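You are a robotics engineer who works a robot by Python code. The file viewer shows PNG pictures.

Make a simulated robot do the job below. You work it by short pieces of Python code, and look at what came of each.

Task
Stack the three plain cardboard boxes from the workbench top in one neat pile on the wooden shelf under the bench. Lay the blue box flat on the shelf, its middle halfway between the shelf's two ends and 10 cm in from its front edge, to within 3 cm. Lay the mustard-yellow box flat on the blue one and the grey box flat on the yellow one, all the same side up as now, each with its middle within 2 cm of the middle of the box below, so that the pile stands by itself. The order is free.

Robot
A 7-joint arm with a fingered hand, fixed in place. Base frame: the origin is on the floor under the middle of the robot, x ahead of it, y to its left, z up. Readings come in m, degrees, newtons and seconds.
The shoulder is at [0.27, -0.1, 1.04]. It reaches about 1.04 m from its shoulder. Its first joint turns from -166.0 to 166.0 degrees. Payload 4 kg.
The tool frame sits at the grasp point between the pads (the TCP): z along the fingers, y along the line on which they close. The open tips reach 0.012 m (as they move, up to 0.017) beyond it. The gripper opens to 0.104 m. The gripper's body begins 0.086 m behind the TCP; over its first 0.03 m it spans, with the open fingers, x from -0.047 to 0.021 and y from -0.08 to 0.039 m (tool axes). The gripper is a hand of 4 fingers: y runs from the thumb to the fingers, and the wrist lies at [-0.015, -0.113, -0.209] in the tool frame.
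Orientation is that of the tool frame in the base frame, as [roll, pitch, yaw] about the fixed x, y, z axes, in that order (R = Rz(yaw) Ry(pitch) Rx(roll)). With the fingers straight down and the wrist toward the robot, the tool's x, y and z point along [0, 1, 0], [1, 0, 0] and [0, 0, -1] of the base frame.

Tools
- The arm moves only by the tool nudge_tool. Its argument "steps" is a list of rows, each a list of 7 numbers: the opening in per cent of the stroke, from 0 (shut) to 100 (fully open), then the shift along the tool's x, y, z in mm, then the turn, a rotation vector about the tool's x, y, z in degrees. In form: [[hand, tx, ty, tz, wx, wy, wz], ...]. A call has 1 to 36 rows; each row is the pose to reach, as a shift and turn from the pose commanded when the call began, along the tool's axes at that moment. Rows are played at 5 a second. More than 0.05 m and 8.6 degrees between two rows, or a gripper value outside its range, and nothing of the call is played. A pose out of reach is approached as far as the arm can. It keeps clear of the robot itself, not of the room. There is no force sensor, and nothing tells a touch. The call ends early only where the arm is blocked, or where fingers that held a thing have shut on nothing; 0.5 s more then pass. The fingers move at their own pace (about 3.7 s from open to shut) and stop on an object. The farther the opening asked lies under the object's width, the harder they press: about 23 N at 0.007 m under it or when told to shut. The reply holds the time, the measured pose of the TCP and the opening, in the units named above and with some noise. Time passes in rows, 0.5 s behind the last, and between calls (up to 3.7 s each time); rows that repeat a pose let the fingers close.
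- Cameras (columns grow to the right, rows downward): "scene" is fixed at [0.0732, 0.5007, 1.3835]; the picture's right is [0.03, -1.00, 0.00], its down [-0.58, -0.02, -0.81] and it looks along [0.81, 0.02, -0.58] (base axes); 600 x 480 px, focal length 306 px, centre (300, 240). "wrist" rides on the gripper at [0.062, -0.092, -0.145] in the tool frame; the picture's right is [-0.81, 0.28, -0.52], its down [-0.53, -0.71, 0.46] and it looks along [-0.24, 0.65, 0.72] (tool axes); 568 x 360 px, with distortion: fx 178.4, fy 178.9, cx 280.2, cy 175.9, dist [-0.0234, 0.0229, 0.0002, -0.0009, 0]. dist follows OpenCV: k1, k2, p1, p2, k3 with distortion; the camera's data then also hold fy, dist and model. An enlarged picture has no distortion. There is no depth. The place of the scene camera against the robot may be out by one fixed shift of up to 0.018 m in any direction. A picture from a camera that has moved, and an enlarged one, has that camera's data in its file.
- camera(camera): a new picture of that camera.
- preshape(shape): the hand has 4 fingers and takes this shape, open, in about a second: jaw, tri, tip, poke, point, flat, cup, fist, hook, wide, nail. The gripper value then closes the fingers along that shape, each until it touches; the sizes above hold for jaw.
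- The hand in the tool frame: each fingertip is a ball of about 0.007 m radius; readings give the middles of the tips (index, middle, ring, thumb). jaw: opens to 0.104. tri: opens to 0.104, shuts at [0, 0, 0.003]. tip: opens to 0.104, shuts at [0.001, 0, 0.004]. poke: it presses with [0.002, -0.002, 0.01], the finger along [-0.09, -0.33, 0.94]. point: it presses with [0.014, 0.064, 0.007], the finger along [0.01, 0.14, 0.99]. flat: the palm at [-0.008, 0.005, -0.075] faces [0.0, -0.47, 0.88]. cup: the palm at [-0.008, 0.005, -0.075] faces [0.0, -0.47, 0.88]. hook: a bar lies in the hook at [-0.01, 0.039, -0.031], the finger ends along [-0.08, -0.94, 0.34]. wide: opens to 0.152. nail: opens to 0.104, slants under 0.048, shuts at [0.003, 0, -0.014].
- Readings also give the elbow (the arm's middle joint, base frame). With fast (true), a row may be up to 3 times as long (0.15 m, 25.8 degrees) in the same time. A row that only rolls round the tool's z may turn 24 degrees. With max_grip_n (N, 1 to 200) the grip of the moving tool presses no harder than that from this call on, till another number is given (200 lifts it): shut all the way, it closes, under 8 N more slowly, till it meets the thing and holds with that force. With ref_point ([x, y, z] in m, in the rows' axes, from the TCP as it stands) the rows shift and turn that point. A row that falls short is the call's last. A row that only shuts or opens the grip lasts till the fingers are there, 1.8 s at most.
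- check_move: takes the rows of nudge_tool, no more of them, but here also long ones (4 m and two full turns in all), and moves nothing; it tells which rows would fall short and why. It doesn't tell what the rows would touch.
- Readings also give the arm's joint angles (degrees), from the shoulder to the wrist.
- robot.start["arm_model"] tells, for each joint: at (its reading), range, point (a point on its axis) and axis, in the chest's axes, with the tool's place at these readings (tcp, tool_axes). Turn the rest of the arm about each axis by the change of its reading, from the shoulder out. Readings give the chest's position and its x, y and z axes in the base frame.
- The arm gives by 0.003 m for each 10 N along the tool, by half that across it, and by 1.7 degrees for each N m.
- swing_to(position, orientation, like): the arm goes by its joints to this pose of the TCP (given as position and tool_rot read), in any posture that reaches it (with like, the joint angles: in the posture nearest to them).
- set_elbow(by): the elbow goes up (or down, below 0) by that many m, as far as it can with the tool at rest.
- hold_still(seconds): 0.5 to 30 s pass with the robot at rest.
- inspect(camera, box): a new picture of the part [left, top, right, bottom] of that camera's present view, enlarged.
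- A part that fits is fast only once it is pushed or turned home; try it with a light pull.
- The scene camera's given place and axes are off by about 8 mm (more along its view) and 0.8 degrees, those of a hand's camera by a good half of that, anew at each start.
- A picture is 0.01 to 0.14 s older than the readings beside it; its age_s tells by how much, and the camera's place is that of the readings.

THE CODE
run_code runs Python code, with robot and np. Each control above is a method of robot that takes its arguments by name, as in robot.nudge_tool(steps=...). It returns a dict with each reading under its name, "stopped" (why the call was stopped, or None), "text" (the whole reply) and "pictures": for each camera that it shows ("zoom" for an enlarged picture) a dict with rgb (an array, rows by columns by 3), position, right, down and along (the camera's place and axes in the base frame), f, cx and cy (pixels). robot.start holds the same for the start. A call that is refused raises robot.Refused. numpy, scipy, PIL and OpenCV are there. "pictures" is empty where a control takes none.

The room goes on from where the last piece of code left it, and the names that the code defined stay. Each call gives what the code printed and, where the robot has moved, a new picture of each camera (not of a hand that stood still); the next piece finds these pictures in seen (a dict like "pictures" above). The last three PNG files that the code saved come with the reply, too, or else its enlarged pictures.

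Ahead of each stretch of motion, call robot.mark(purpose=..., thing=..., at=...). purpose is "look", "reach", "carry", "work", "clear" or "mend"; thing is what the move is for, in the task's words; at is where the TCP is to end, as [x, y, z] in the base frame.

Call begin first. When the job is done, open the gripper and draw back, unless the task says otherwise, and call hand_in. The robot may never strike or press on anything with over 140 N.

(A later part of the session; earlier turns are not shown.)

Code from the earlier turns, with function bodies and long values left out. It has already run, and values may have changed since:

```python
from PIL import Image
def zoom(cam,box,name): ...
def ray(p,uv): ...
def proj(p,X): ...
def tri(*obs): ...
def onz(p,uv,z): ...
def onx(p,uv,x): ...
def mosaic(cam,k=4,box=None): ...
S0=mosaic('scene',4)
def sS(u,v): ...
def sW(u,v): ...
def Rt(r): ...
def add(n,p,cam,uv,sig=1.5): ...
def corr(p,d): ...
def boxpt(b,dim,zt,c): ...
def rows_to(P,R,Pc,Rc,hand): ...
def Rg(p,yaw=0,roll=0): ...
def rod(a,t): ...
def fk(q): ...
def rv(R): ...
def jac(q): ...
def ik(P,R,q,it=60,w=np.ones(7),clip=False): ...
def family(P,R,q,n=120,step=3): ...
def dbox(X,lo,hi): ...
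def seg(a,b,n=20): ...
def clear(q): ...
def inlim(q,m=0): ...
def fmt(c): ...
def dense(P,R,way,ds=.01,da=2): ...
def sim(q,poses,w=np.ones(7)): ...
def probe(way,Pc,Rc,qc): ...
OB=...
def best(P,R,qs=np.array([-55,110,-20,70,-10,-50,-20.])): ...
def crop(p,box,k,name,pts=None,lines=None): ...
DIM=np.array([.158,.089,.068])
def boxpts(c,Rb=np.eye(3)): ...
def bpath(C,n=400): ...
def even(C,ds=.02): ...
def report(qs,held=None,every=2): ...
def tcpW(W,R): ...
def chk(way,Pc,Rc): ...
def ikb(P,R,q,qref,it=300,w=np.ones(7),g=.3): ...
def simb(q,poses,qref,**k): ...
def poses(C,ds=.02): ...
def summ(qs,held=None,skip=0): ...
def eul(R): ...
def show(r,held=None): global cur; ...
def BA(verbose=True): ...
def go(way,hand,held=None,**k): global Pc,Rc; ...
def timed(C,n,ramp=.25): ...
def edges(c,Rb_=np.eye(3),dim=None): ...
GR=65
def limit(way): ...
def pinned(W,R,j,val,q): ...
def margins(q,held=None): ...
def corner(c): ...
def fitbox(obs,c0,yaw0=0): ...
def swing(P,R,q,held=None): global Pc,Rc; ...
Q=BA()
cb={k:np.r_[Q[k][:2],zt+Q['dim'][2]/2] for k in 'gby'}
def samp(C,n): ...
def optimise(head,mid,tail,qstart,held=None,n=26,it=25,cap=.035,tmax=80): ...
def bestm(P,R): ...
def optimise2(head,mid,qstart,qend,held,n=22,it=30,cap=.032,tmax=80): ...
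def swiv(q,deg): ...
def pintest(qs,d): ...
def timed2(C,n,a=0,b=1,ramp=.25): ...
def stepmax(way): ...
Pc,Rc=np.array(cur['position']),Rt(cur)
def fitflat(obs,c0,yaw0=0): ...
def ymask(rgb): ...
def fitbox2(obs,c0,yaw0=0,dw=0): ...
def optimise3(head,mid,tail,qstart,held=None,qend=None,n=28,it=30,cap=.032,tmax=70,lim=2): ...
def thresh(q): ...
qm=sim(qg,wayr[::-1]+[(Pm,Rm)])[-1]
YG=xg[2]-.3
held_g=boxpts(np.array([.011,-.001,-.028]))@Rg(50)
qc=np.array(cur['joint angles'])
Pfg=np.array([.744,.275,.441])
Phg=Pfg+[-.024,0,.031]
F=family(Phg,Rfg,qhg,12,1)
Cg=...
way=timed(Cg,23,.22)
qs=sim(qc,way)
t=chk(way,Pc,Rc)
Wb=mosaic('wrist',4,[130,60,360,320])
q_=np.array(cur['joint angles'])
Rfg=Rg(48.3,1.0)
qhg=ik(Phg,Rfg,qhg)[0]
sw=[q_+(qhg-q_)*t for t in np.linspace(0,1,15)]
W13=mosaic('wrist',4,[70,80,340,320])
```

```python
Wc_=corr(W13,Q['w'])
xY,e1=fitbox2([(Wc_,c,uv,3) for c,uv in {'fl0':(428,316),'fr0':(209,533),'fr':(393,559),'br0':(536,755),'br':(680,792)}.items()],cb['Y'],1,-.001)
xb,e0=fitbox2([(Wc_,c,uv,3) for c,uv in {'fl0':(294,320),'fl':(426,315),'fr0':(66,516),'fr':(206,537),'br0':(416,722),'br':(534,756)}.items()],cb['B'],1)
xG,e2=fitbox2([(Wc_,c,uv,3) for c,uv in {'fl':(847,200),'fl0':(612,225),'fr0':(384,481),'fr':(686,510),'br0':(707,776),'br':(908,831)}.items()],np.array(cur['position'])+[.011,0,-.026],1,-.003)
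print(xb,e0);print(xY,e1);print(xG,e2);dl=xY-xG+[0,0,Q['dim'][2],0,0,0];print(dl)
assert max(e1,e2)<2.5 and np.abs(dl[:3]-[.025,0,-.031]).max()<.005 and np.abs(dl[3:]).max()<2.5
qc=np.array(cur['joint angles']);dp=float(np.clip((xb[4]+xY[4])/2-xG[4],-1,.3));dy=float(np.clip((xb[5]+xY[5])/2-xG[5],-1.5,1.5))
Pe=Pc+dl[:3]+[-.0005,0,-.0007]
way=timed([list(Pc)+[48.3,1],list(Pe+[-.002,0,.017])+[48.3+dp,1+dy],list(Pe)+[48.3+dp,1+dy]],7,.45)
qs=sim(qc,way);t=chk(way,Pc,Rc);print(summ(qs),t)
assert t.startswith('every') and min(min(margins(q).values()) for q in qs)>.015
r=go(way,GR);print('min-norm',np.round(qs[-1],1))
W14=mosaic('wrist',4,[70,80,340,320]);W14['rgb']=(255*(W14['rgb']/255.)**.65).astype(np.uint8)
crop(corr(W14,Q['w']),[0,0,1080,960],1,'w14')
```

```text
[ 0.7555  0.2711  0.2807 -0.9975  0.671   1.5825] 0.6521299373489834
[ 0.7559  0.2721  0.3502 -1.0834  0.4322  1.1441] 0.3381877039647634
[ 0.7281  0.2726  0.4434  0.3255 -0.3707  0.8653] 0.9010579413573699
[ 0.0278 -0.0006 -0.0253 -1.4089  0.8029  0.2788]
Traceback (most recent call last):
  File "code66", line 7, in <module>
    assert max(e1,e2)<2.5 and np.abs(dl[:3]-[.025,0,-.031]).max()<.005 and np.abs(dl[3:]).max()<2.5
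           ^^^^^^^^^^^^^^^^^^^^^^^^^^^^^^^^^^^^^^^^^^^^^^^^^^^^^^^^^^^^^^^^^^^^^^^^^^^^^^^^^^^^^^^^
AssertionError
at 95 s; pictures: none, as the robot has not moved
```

```python
qc=np.array(cur['joint angles']);Pe=Pc+[.0268,-.001,-.0285]
way=timed([list(Pc)+[48.3,1,0],list(Pe+[-.002,0,.017])+[48.6,1.3,-.5],list(Pe)+[48.6,1.3,-.5]],7,.45)
qs=sim(qc,way);t=chk(way,Pc,Rc);print(summ(qs),t)
assert t.startswith('every') and min(min(margins(q).values()) for q in qs)>.012
r=go(way,GR);print('min-norm',np.round(qs[-1],1))
W14=mosaic('wrist',4,[70,80,340,320]);W14['rgb']=(255*(W14['rgb']/255.)**.65).astype(np.uint8)
crop(corr(W14,Q['w']),[0,0,1080,960],1,'w14')
```

```text
ua_st=38 fa_st=35 e_b=106 fa_b=22 h_b=20 h_st=174 pole=58 e_oth=268 every row is in reach
clock: 96.3
position: [0.7468, 0.2747, 0.4459]
tool_rot: [-179.6, 41.6, -178.4]
finger_gap: 0.0917
shape: tri
fingertips: [[0.0086, 0.0494, 0.0046], [-0.0092, 0.0459, 0.0044], [-0.0256, -0.0034, -0.0652], [-0.002, -0.0536, 0.0042]]
joint angles: [-68.9, 101.1, -34.1, 93.2, -2.0, -62.4, -13.6]
elbow: [0.437, 0.2753, 0.926]
joints allow a turn about the tool's z of: [330.0, -70.0]
chest position: [0.2713, 0.0007, 1.0387]
chest axes: [[1.0, 0.0, -0.0015], [0.0, 1.0, -0.0004], [0.0015, 0.0004, 1.0]]
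model err [ 0.0007 -0.      0.0023] E [0.4397 0.2738 0.9253] ua_st=42 fa_st=38 e_b=106 fa_b=22 h_b=27 h_st=200 pole=74 e_oth=267
measured-commanded [0.     0.0007 0.0024] [ 0.2054 -0.196   0.0358]
min-norm [-69.1 101.7 -34.3  92.6  -2.  -61.9 -13.1]
at 96 s; pictures: scene, wrist, w14.png
```

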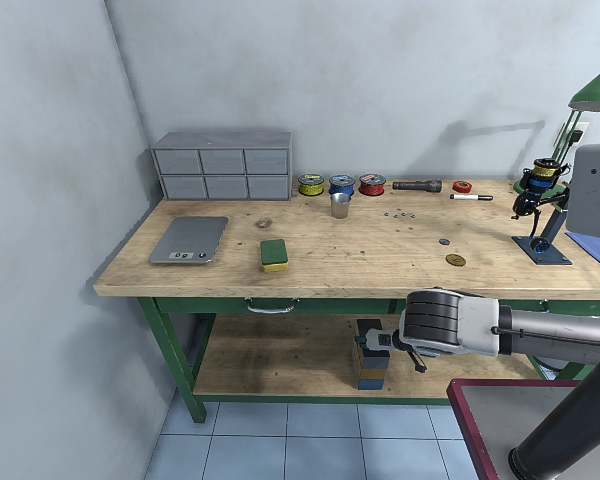

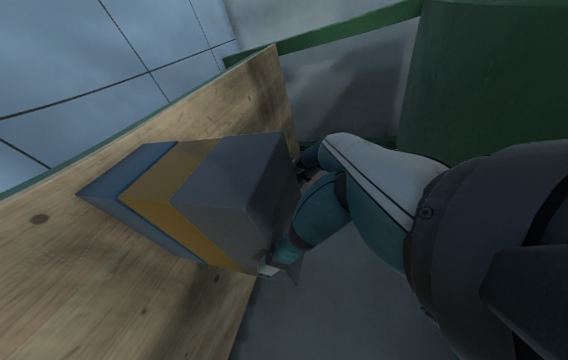

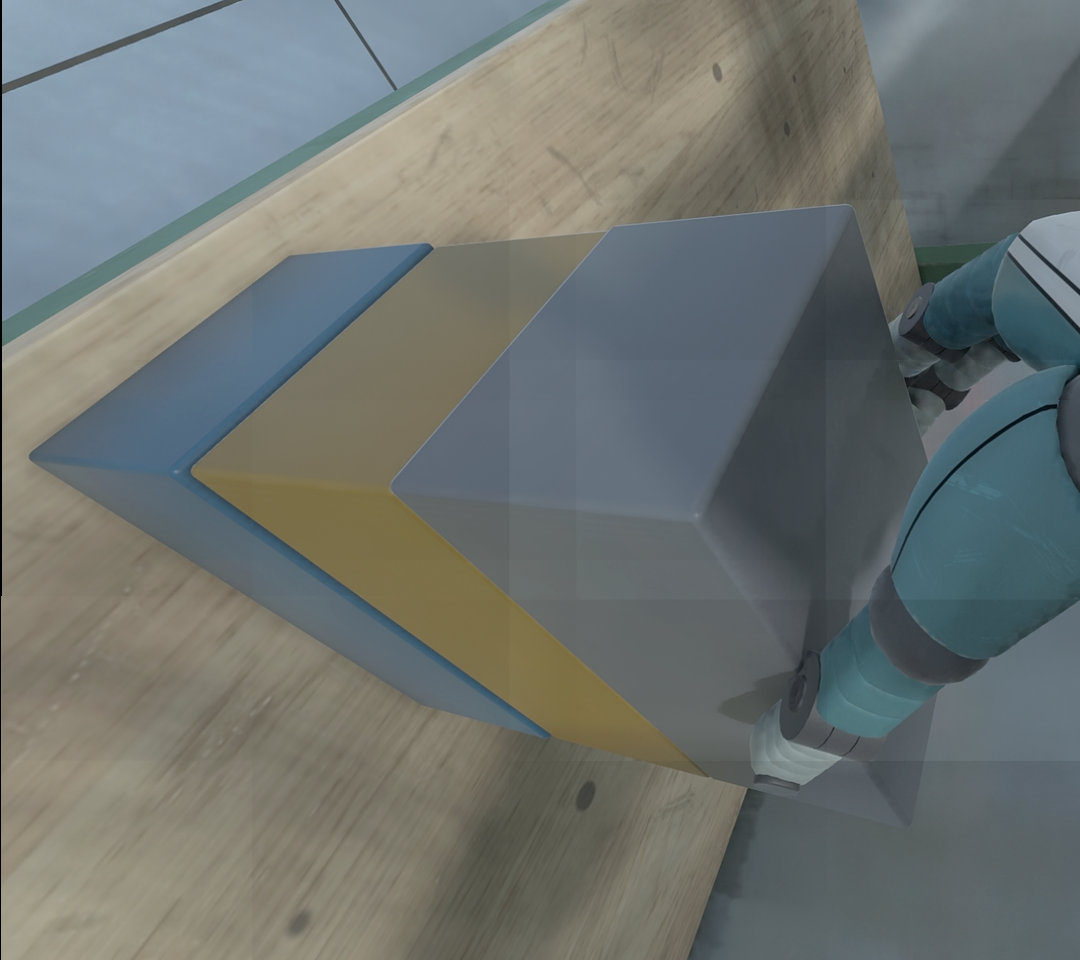

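```python
OB['pile']=(cb['B']-DIM/2,cb['B']+DIM/2+[0,0,.136])
C=[list(Pc)+[48.6,1.3,-.5],list(Pc+[-.02,0,.036])+[48.6,1.3,-.5],[.675,.28,.505,49,1,0],[.615,.315,.53,50,0,0]]
way=timed(C,12,.3);qs=sim(np.array(cur['joint angles']),way);report(qs,None,1);OB.pop('pile')
assert min(min(margins(q).values()) for q in qs)>.015
robot.mark(purpose='clear',thing='grey box',at=list(map(float,way[-1][0])))
r=robot.preshape(shape='tri');show(r)
if r['finger_gap']>.1:
    t=robot.check_move(steps=[[100,0,0,0,0,0,0]]);print(t['text'],[Pc+Rc@x for x in r['fingertips']])
    r=go(way,100);print('min-norm',np.round(qs[-1],1))
W15=mosaic('wrist',4,[70,80,340,320]);W15['rgb']=(255*(W15['rgb']/255.)**.7).astype(np.uint8);S15=mosaic('scene',6,[320,314,420,394])
crop(corr(W15,Q['w']),[0,0,1080,960],1,'w15');crop(corr(S15,Q['s']),[0,0,600,480],2,'s15')
```

```text
[0.745 0.274 0.447] [-69 101 -34  93  -2 -62 -14] E [0.439 0.274 0.925] ua_st=42 fa_st=37 e_b=107 fa_b=24 h_b=4 h_st=198 pole=73 e_oth=268
[0.74  0.274 0.454] [-70 100 -34  95  -2 -63 -14] E [0.435 0.278 0.932] ua_st=45 fa_st=39 e_b=114 fa_b=24 h_b=5 h_st=193 pole=70 e_oth=268
[0.732 0.274 0.466] [-71  99 -34  98  -2 -64 -13] E [0.428 0.284 0.943] ua_st=51 fa_st=41 e_b=126 fa_b=25 h_b=8 h_st=185 pole=65 e_oth=269
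[0.719 0.275 0.48 ] [-72  97 -33 101  -2 -65 -14] E [0.419 0.29  0.956] ua_st=58 fa_st=41 e_b=141 fa_b=30 h_b=19 h_st=172 pole=58 e_oth=273
[0.703 0.277 0.491] [-74  95 -33 104  -1 -66 -14] E [0.407 0.297 0.968] ua_st=66 fa_st=37 e_b=157 fa_b=40 h_b=29 h_st=157 pole=49 e_oth=277
[0.686 0.28  0.499] [-76  94 -32 107   0 -66 -14] E [0.395 0.302 0.977] ua_st=73 fa_st=31 e_b=172 fa_b=54 h_b=37 h_st=140 pole=40 e_oth=283
[0.669 0.287 0.507] [-78  92 -31 109   1 -66 -14] E [0.382 0.308 0.987] ua_st=82 fa_st=25 e_b=188 fa_b=68 h_b=46 h_st=123 pole=30 e_oth=291
[0.653 0.294 0.514] [-79  91 -30 111   3 -65 -15] E [0.368 0.312 0.998] ua_st=92 fa_st=17 e_b=205 fa_b=78 h_b=57 h_st=107 pole=21 e_oth=300
[0.637 0.302 0.521] [-81  89 -29 112   4 -64 -15] E [0.355 0.316 1.008] ua_st=102 fa_st=7 e_b=221 fa_b=88 h_b=69 h_st=91 pole=11 e_oth=310
[0.625 0.309 0.526] [-83  88 -28 113   5 -64 -15] E [0.345 0.319 1.016] ua_st=109 fa_st=2 e_b=234 fa_b=96 h_b=76 h_st=79 pole=4 e_oth=319
[0.618 0.313 0.529] [-83  88 -28 114   6 -63 -15] E [0.338 0.32  1.021] ua_st=114 fa_st=0 e_b=242 fa_b=101 h_b=79 h_st=72 pole=0 e_oth=324
[0.615 0.315 0.53 ] [-84  87 -28 114   6 -63 -15] E [0.336 0.32  1.023] ua_st=116 fa_st=0 e_b=245 fa_b=103 h_b=80 h_st=69 pole=-1 e_oth=326
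Traceback (most recent call last):
  File "code68", line 5, in <module>
    assert min(min(margins(q).values()) for q in qs)>.015
           ^^^^^^^^^^^^^^^^^^^^^^^^^^^^^^^^^^^^^^^^^^^^^^
AssertionError
at 96 s; pictures: none, as the robot has not moved
```

```python
Pr=Pc+[-.03,0,.04];way=[(Pc+(Pr-Pc)*t,Rc) for t in (.1,.35,.65,.9,1)];qs=sim(np.array(cur['joint angles']),way);print(summ(qs))
Pend=np.array([.58,.41,.6]);Rend=Rg(46,2);F=family(Pend,Rend,qm,12,2);qend=min(F,key=lambda q:abs(q[2]-12))
OB['pile']=(cb['B']-DIM/2,cb['B']+DIM/2+[0,0,.136]);sw=[qs[-1]+(qend-qs[-1])*t for t in np.linspace(0,1,15)];print(summ(sw));ms=min(min(margins(q).values()) for q in sw);OB.pop('pile')
assert min(min(margins(q).values()) for q in qs)>.015 and ms>.015
robot.mark(purpose='clear',thing='grey box',at=list(map(float,Pend)))
r=robot.preshape(shape='tri');show(r)
if r['finger_gap']>.1:
    r=go(way,100);print('min-norm',np.round(qs[-1],1))
    if r['stopped'] is None and np.abs(np.array(r['joint angles'])-qs[-1]).max()<2: swing(Pend,Rend,qend)
W15=mosaic('wrist',4,[0,120,300,360]);W15['rgb']=(255*(W15['rgb']/255.)**.7).astype(np.uint8);S15=mosaic('scene',6,[320,314,420,394])
crop(corr(W15,Q['w']),[0,0,1200,960],1,'w15');crop(corr(S15,Q['s']),[0,0,600,480],2,'s15')
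```

```text
ua_st=42 fa_st=37 e_b=108 fa_b=24 h_b=20 h_st=170 pole=56 e_oth=268
ua_st=60 fa_st=41 e_b=144 fa_b=30 h_b=20 h_st=32 pole=56 e_oth=274
clock: 97.2
position: [0.7456, 0.2739, 0.4445]
tool_rot: [-179.6, 41.5, -178.4]
finger_gap: 0.1016
shape: tri
fingertips: [[0.0091, 0.0558, 0.0033], [-0.009, 0.0581, 0.0047], [-0.0255, -0.0075, -0.0603], [-0.002, -0.0605, 0.0006]]
joint angles: [-68.8, 101.4, -34.0, 92.9, -2.0, -62.2, -13.6]
elbow: [0.4413, 0.272, 0.9253]
chest position: [0.2715, 0.0008, 1.0387]
chest axes: [[1.0, 0.0, -0.0016], [0.0, 1.0, -0.0005], [0.0016, 0.0005, 1.0]]
model err [ 0.0013 -0.0005  0.0004] E [0.4401 0.2729 0.9231] ua_st=41 fa_st=37 e_b=105 fa_b=23 h_b=29 h_st=200 pole=75 e_oth=268
clock: 98.6
position: [0.7178, 0.2739, 0.4831]
tool_rot: [-179.5, 41.4, -178.4]
finger_gap: 0.0985
shape: tri
fingertips: [[0.0081, 0.0581, 0.0035], [-0.0087, 0.0595, 0.004], [-0.0251, -0.0067, -0.0559], [-0.0003, -0.0589, 0.0013]]
joint angles: [-72.8, 96.5, -33.6, 102.2, -1.5, -65.3, -13.4]
elbow: [0.414, 0.2933, 0.9593]
joints allow a turn about the tool's z of: [330.0, -90.0]
chest position: [0.2715, 0.0009, 1.0387]
chest axes: [[1.0, 0.0, -0.0016], [0.0, 1.0, -0.0006], [0.0016, 0.0006, 1.0]]
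model err [-0.0004 -0.0002  0.0016] E [0.4159 0.2919 0.9583] ua_st=59 fa_st=40 e_b=145 fa_b=30 h_b=20 h_st=170 pole=56 e_oth=274
measured-commanded [ 0.001  -0.0001 -0.0004] [ 0.1249  0.0017 -0.0307]
min-norm [-72.6  96.4 -33.4 102.1  -1.7 -65.  -13.6]
clock: 100.4
position: [0.58, 0.4105, 0.5999]
tool_rot: [-179.9, 44.1, -178.0]
finger_gap: 0.0984
shape: tri
fingertips: [[0.0083, 0.0593, 0.0027], [-0.0087, 0.0595, 0.004], [-0.0251, -0.0067, -0.0559], [-0.0003, -0.0589, 0.0013]]
joint angles: [-56.0, 71.7, 10.3, 112.6, 15.9, -61.1, -68.4]
elbow: [0.4956, 0.2479, 1.1345]
chest position: [0.2715, 0.001, 1.0387]
chest axes: [[1.0, 0.0, -0.0016], [0.0, 1.0, -0.0007], [0.0016, 0.0007, 1.0]]
model err [ 0.0004 -0.0008  0.0022] E [0.4973 0.2476 1.1352] ua_st=130 fa_st=48 e_b=233 fa_b=91 h_b=84 h_st=32 pole=68 e_oth=350
measured-commanded [ 0.      0.0005 -0.0001] joint diff 1.19
at 100 s; pictures: scene, wrist, w15.png, s15.png
```

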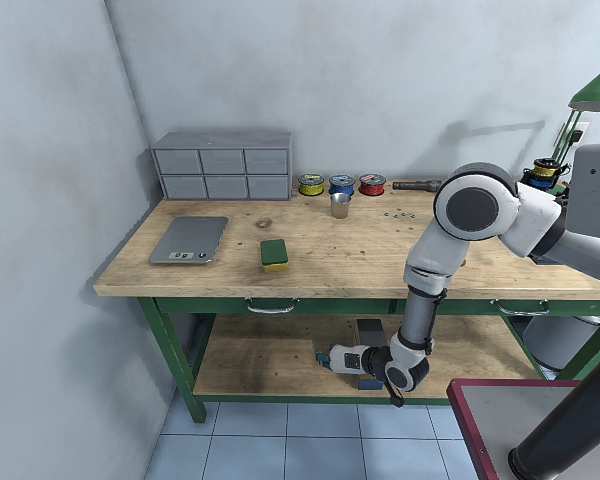

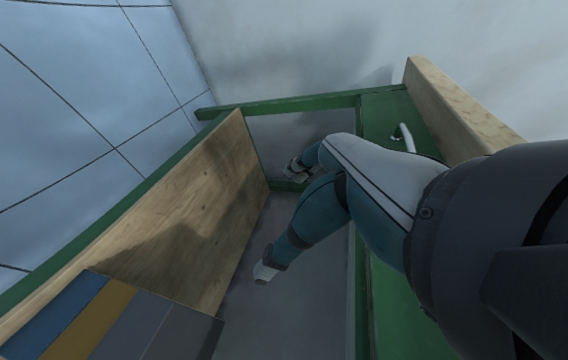

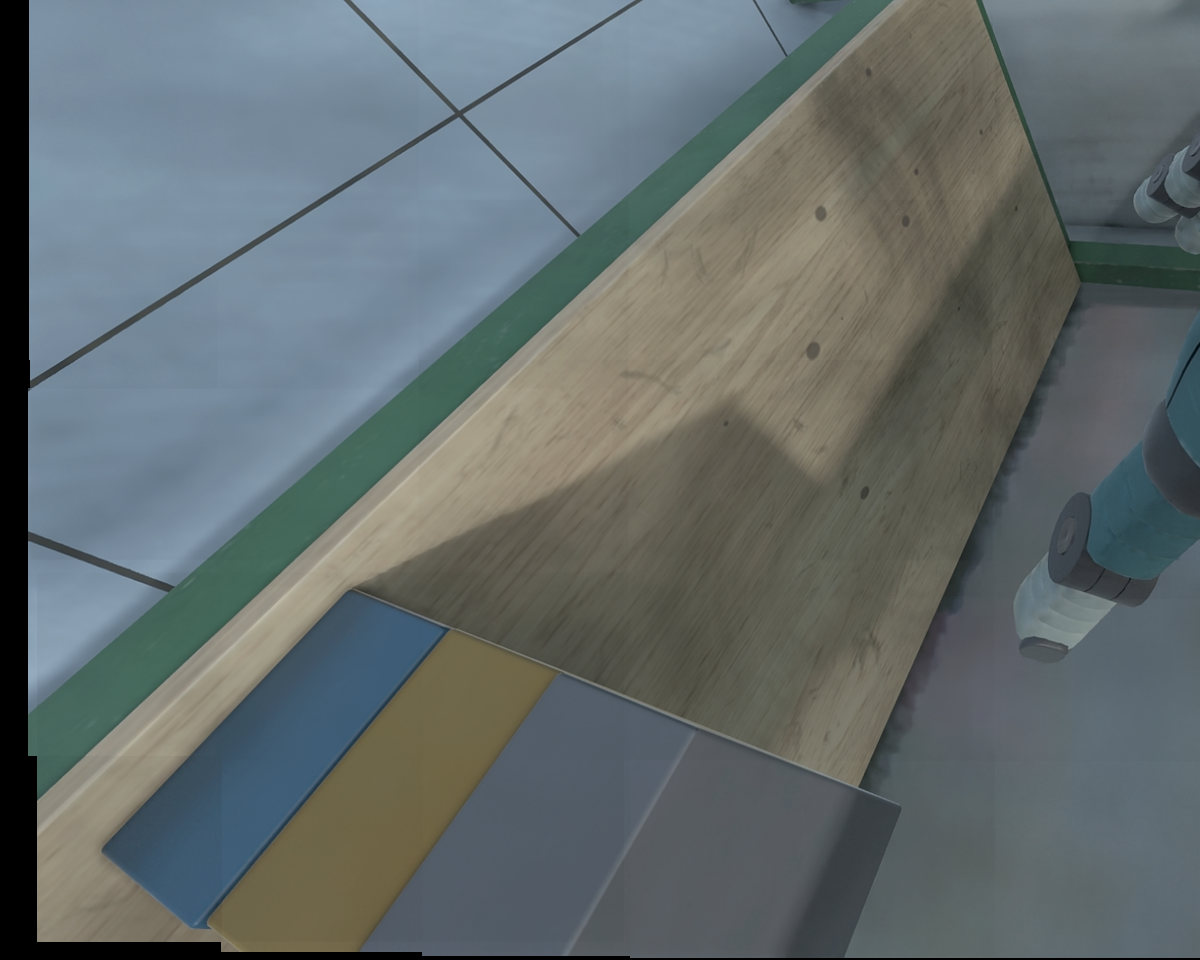

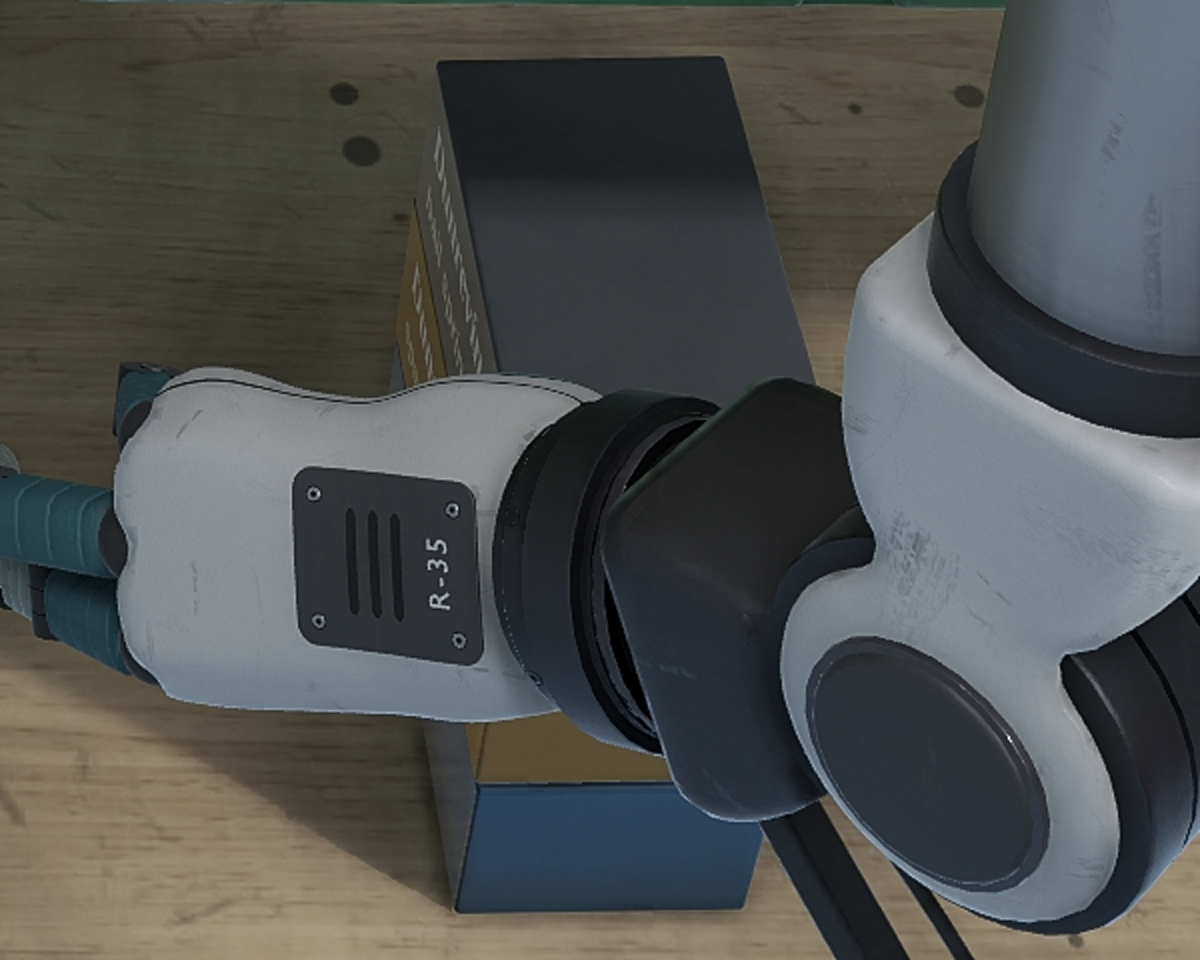

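```python
Wc_=corr(W15,Q['w']);Sc_=corr(S15,Q['s'])
sw_=lambda d:[(Sc_,c,(u/2-.25,v/2-.25),1) for c,(u,v) in d.items()]
ww_=lambda d:[(Wc_,c,uv,4) for c,uv in d.items()]
fb=fitflat(sw_({'fl':(476,785),'fl0':(453,913),'fr0':(742,909)})+ww_({'fl0':(350,587),'fl':(447,626),'fr0':(100,851),'fr':(197,929)}),cb['B'],1)
fy=fitflat(sw_({'bl':(414,200),'bl0':(396,340),'fl0':(476,784)})+ww_({'fl0':(451,628),'fl':(558,671),'fr0':(205,926)}),cb['B']+[0,0,.068],1)
fg=fitflat(sw_({'bl':(436,60),'br':(723,56),'bl0':(414,199)})+ww_({'fl0':(558,671),'fl':(695,728),'bl':(902,804)}),cb['B']+[0,0,.136],1)
print(fb,fy,fg,sep='\n')
mid=(Q['H_fl']+Q['H_fr'])/2
print('blue: from front edge',fb[0][0]-mid[0],'off the middle',fb[0][1]-mid[1],'| yellow-blue',np.linalg.norm((fy[0]-fb[0])[:2]),'grey-yellow',np.linalg.norm((fg[0]-fy[0])[:2]))
SE=mosaic('scene',4,[80,120,530,330]);Image.fromarray(np.vstack([S0['rgb'][480:1320,320:2120],SE['rgb']])).save('cmp.png')
```

```text
(array([0.7582, 0.2723, 1.1038]), np.float64(2.333604798549345))
(array([0.7603, 0.2735, 2.0478]), np.float64(3.3430975121085567))
(array([0.7617, 0.273 , 1.7679]), np.float64(1.4923189308995575))
blue: from front edge 0.099280012725246 off the middle 0.0012031522355598345 | yellow-blue 0.00239051545922338 grey-yellow 0.0014848354860992376
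at 100 s; pictures: cmp.png
```

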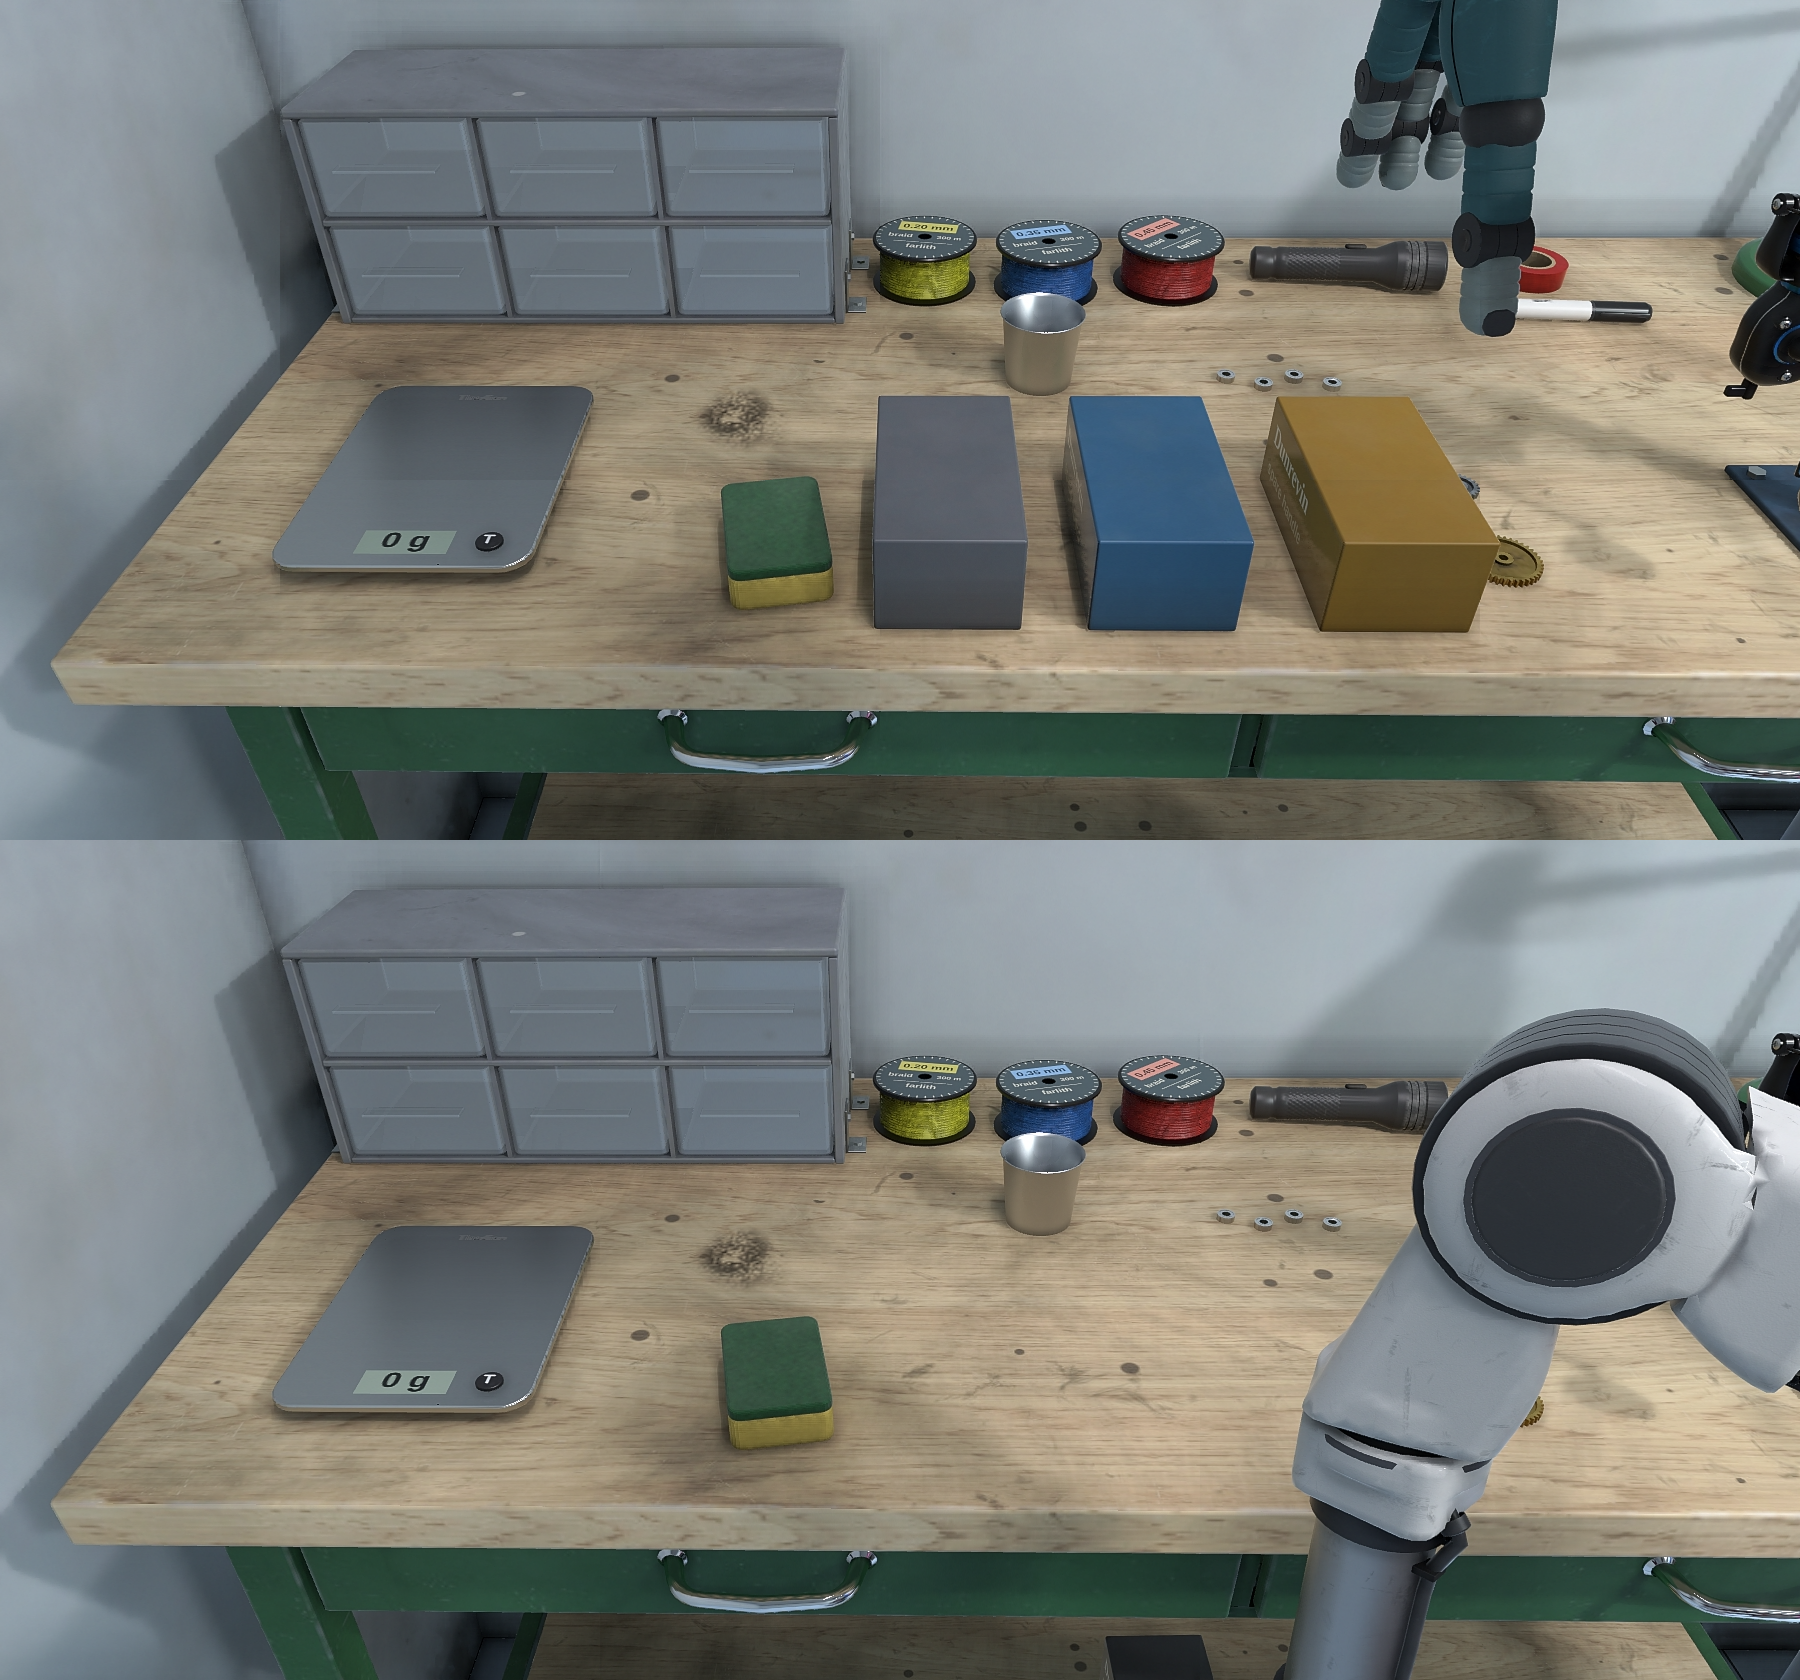

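Request:
hand_in()

```text
Handed in.
```

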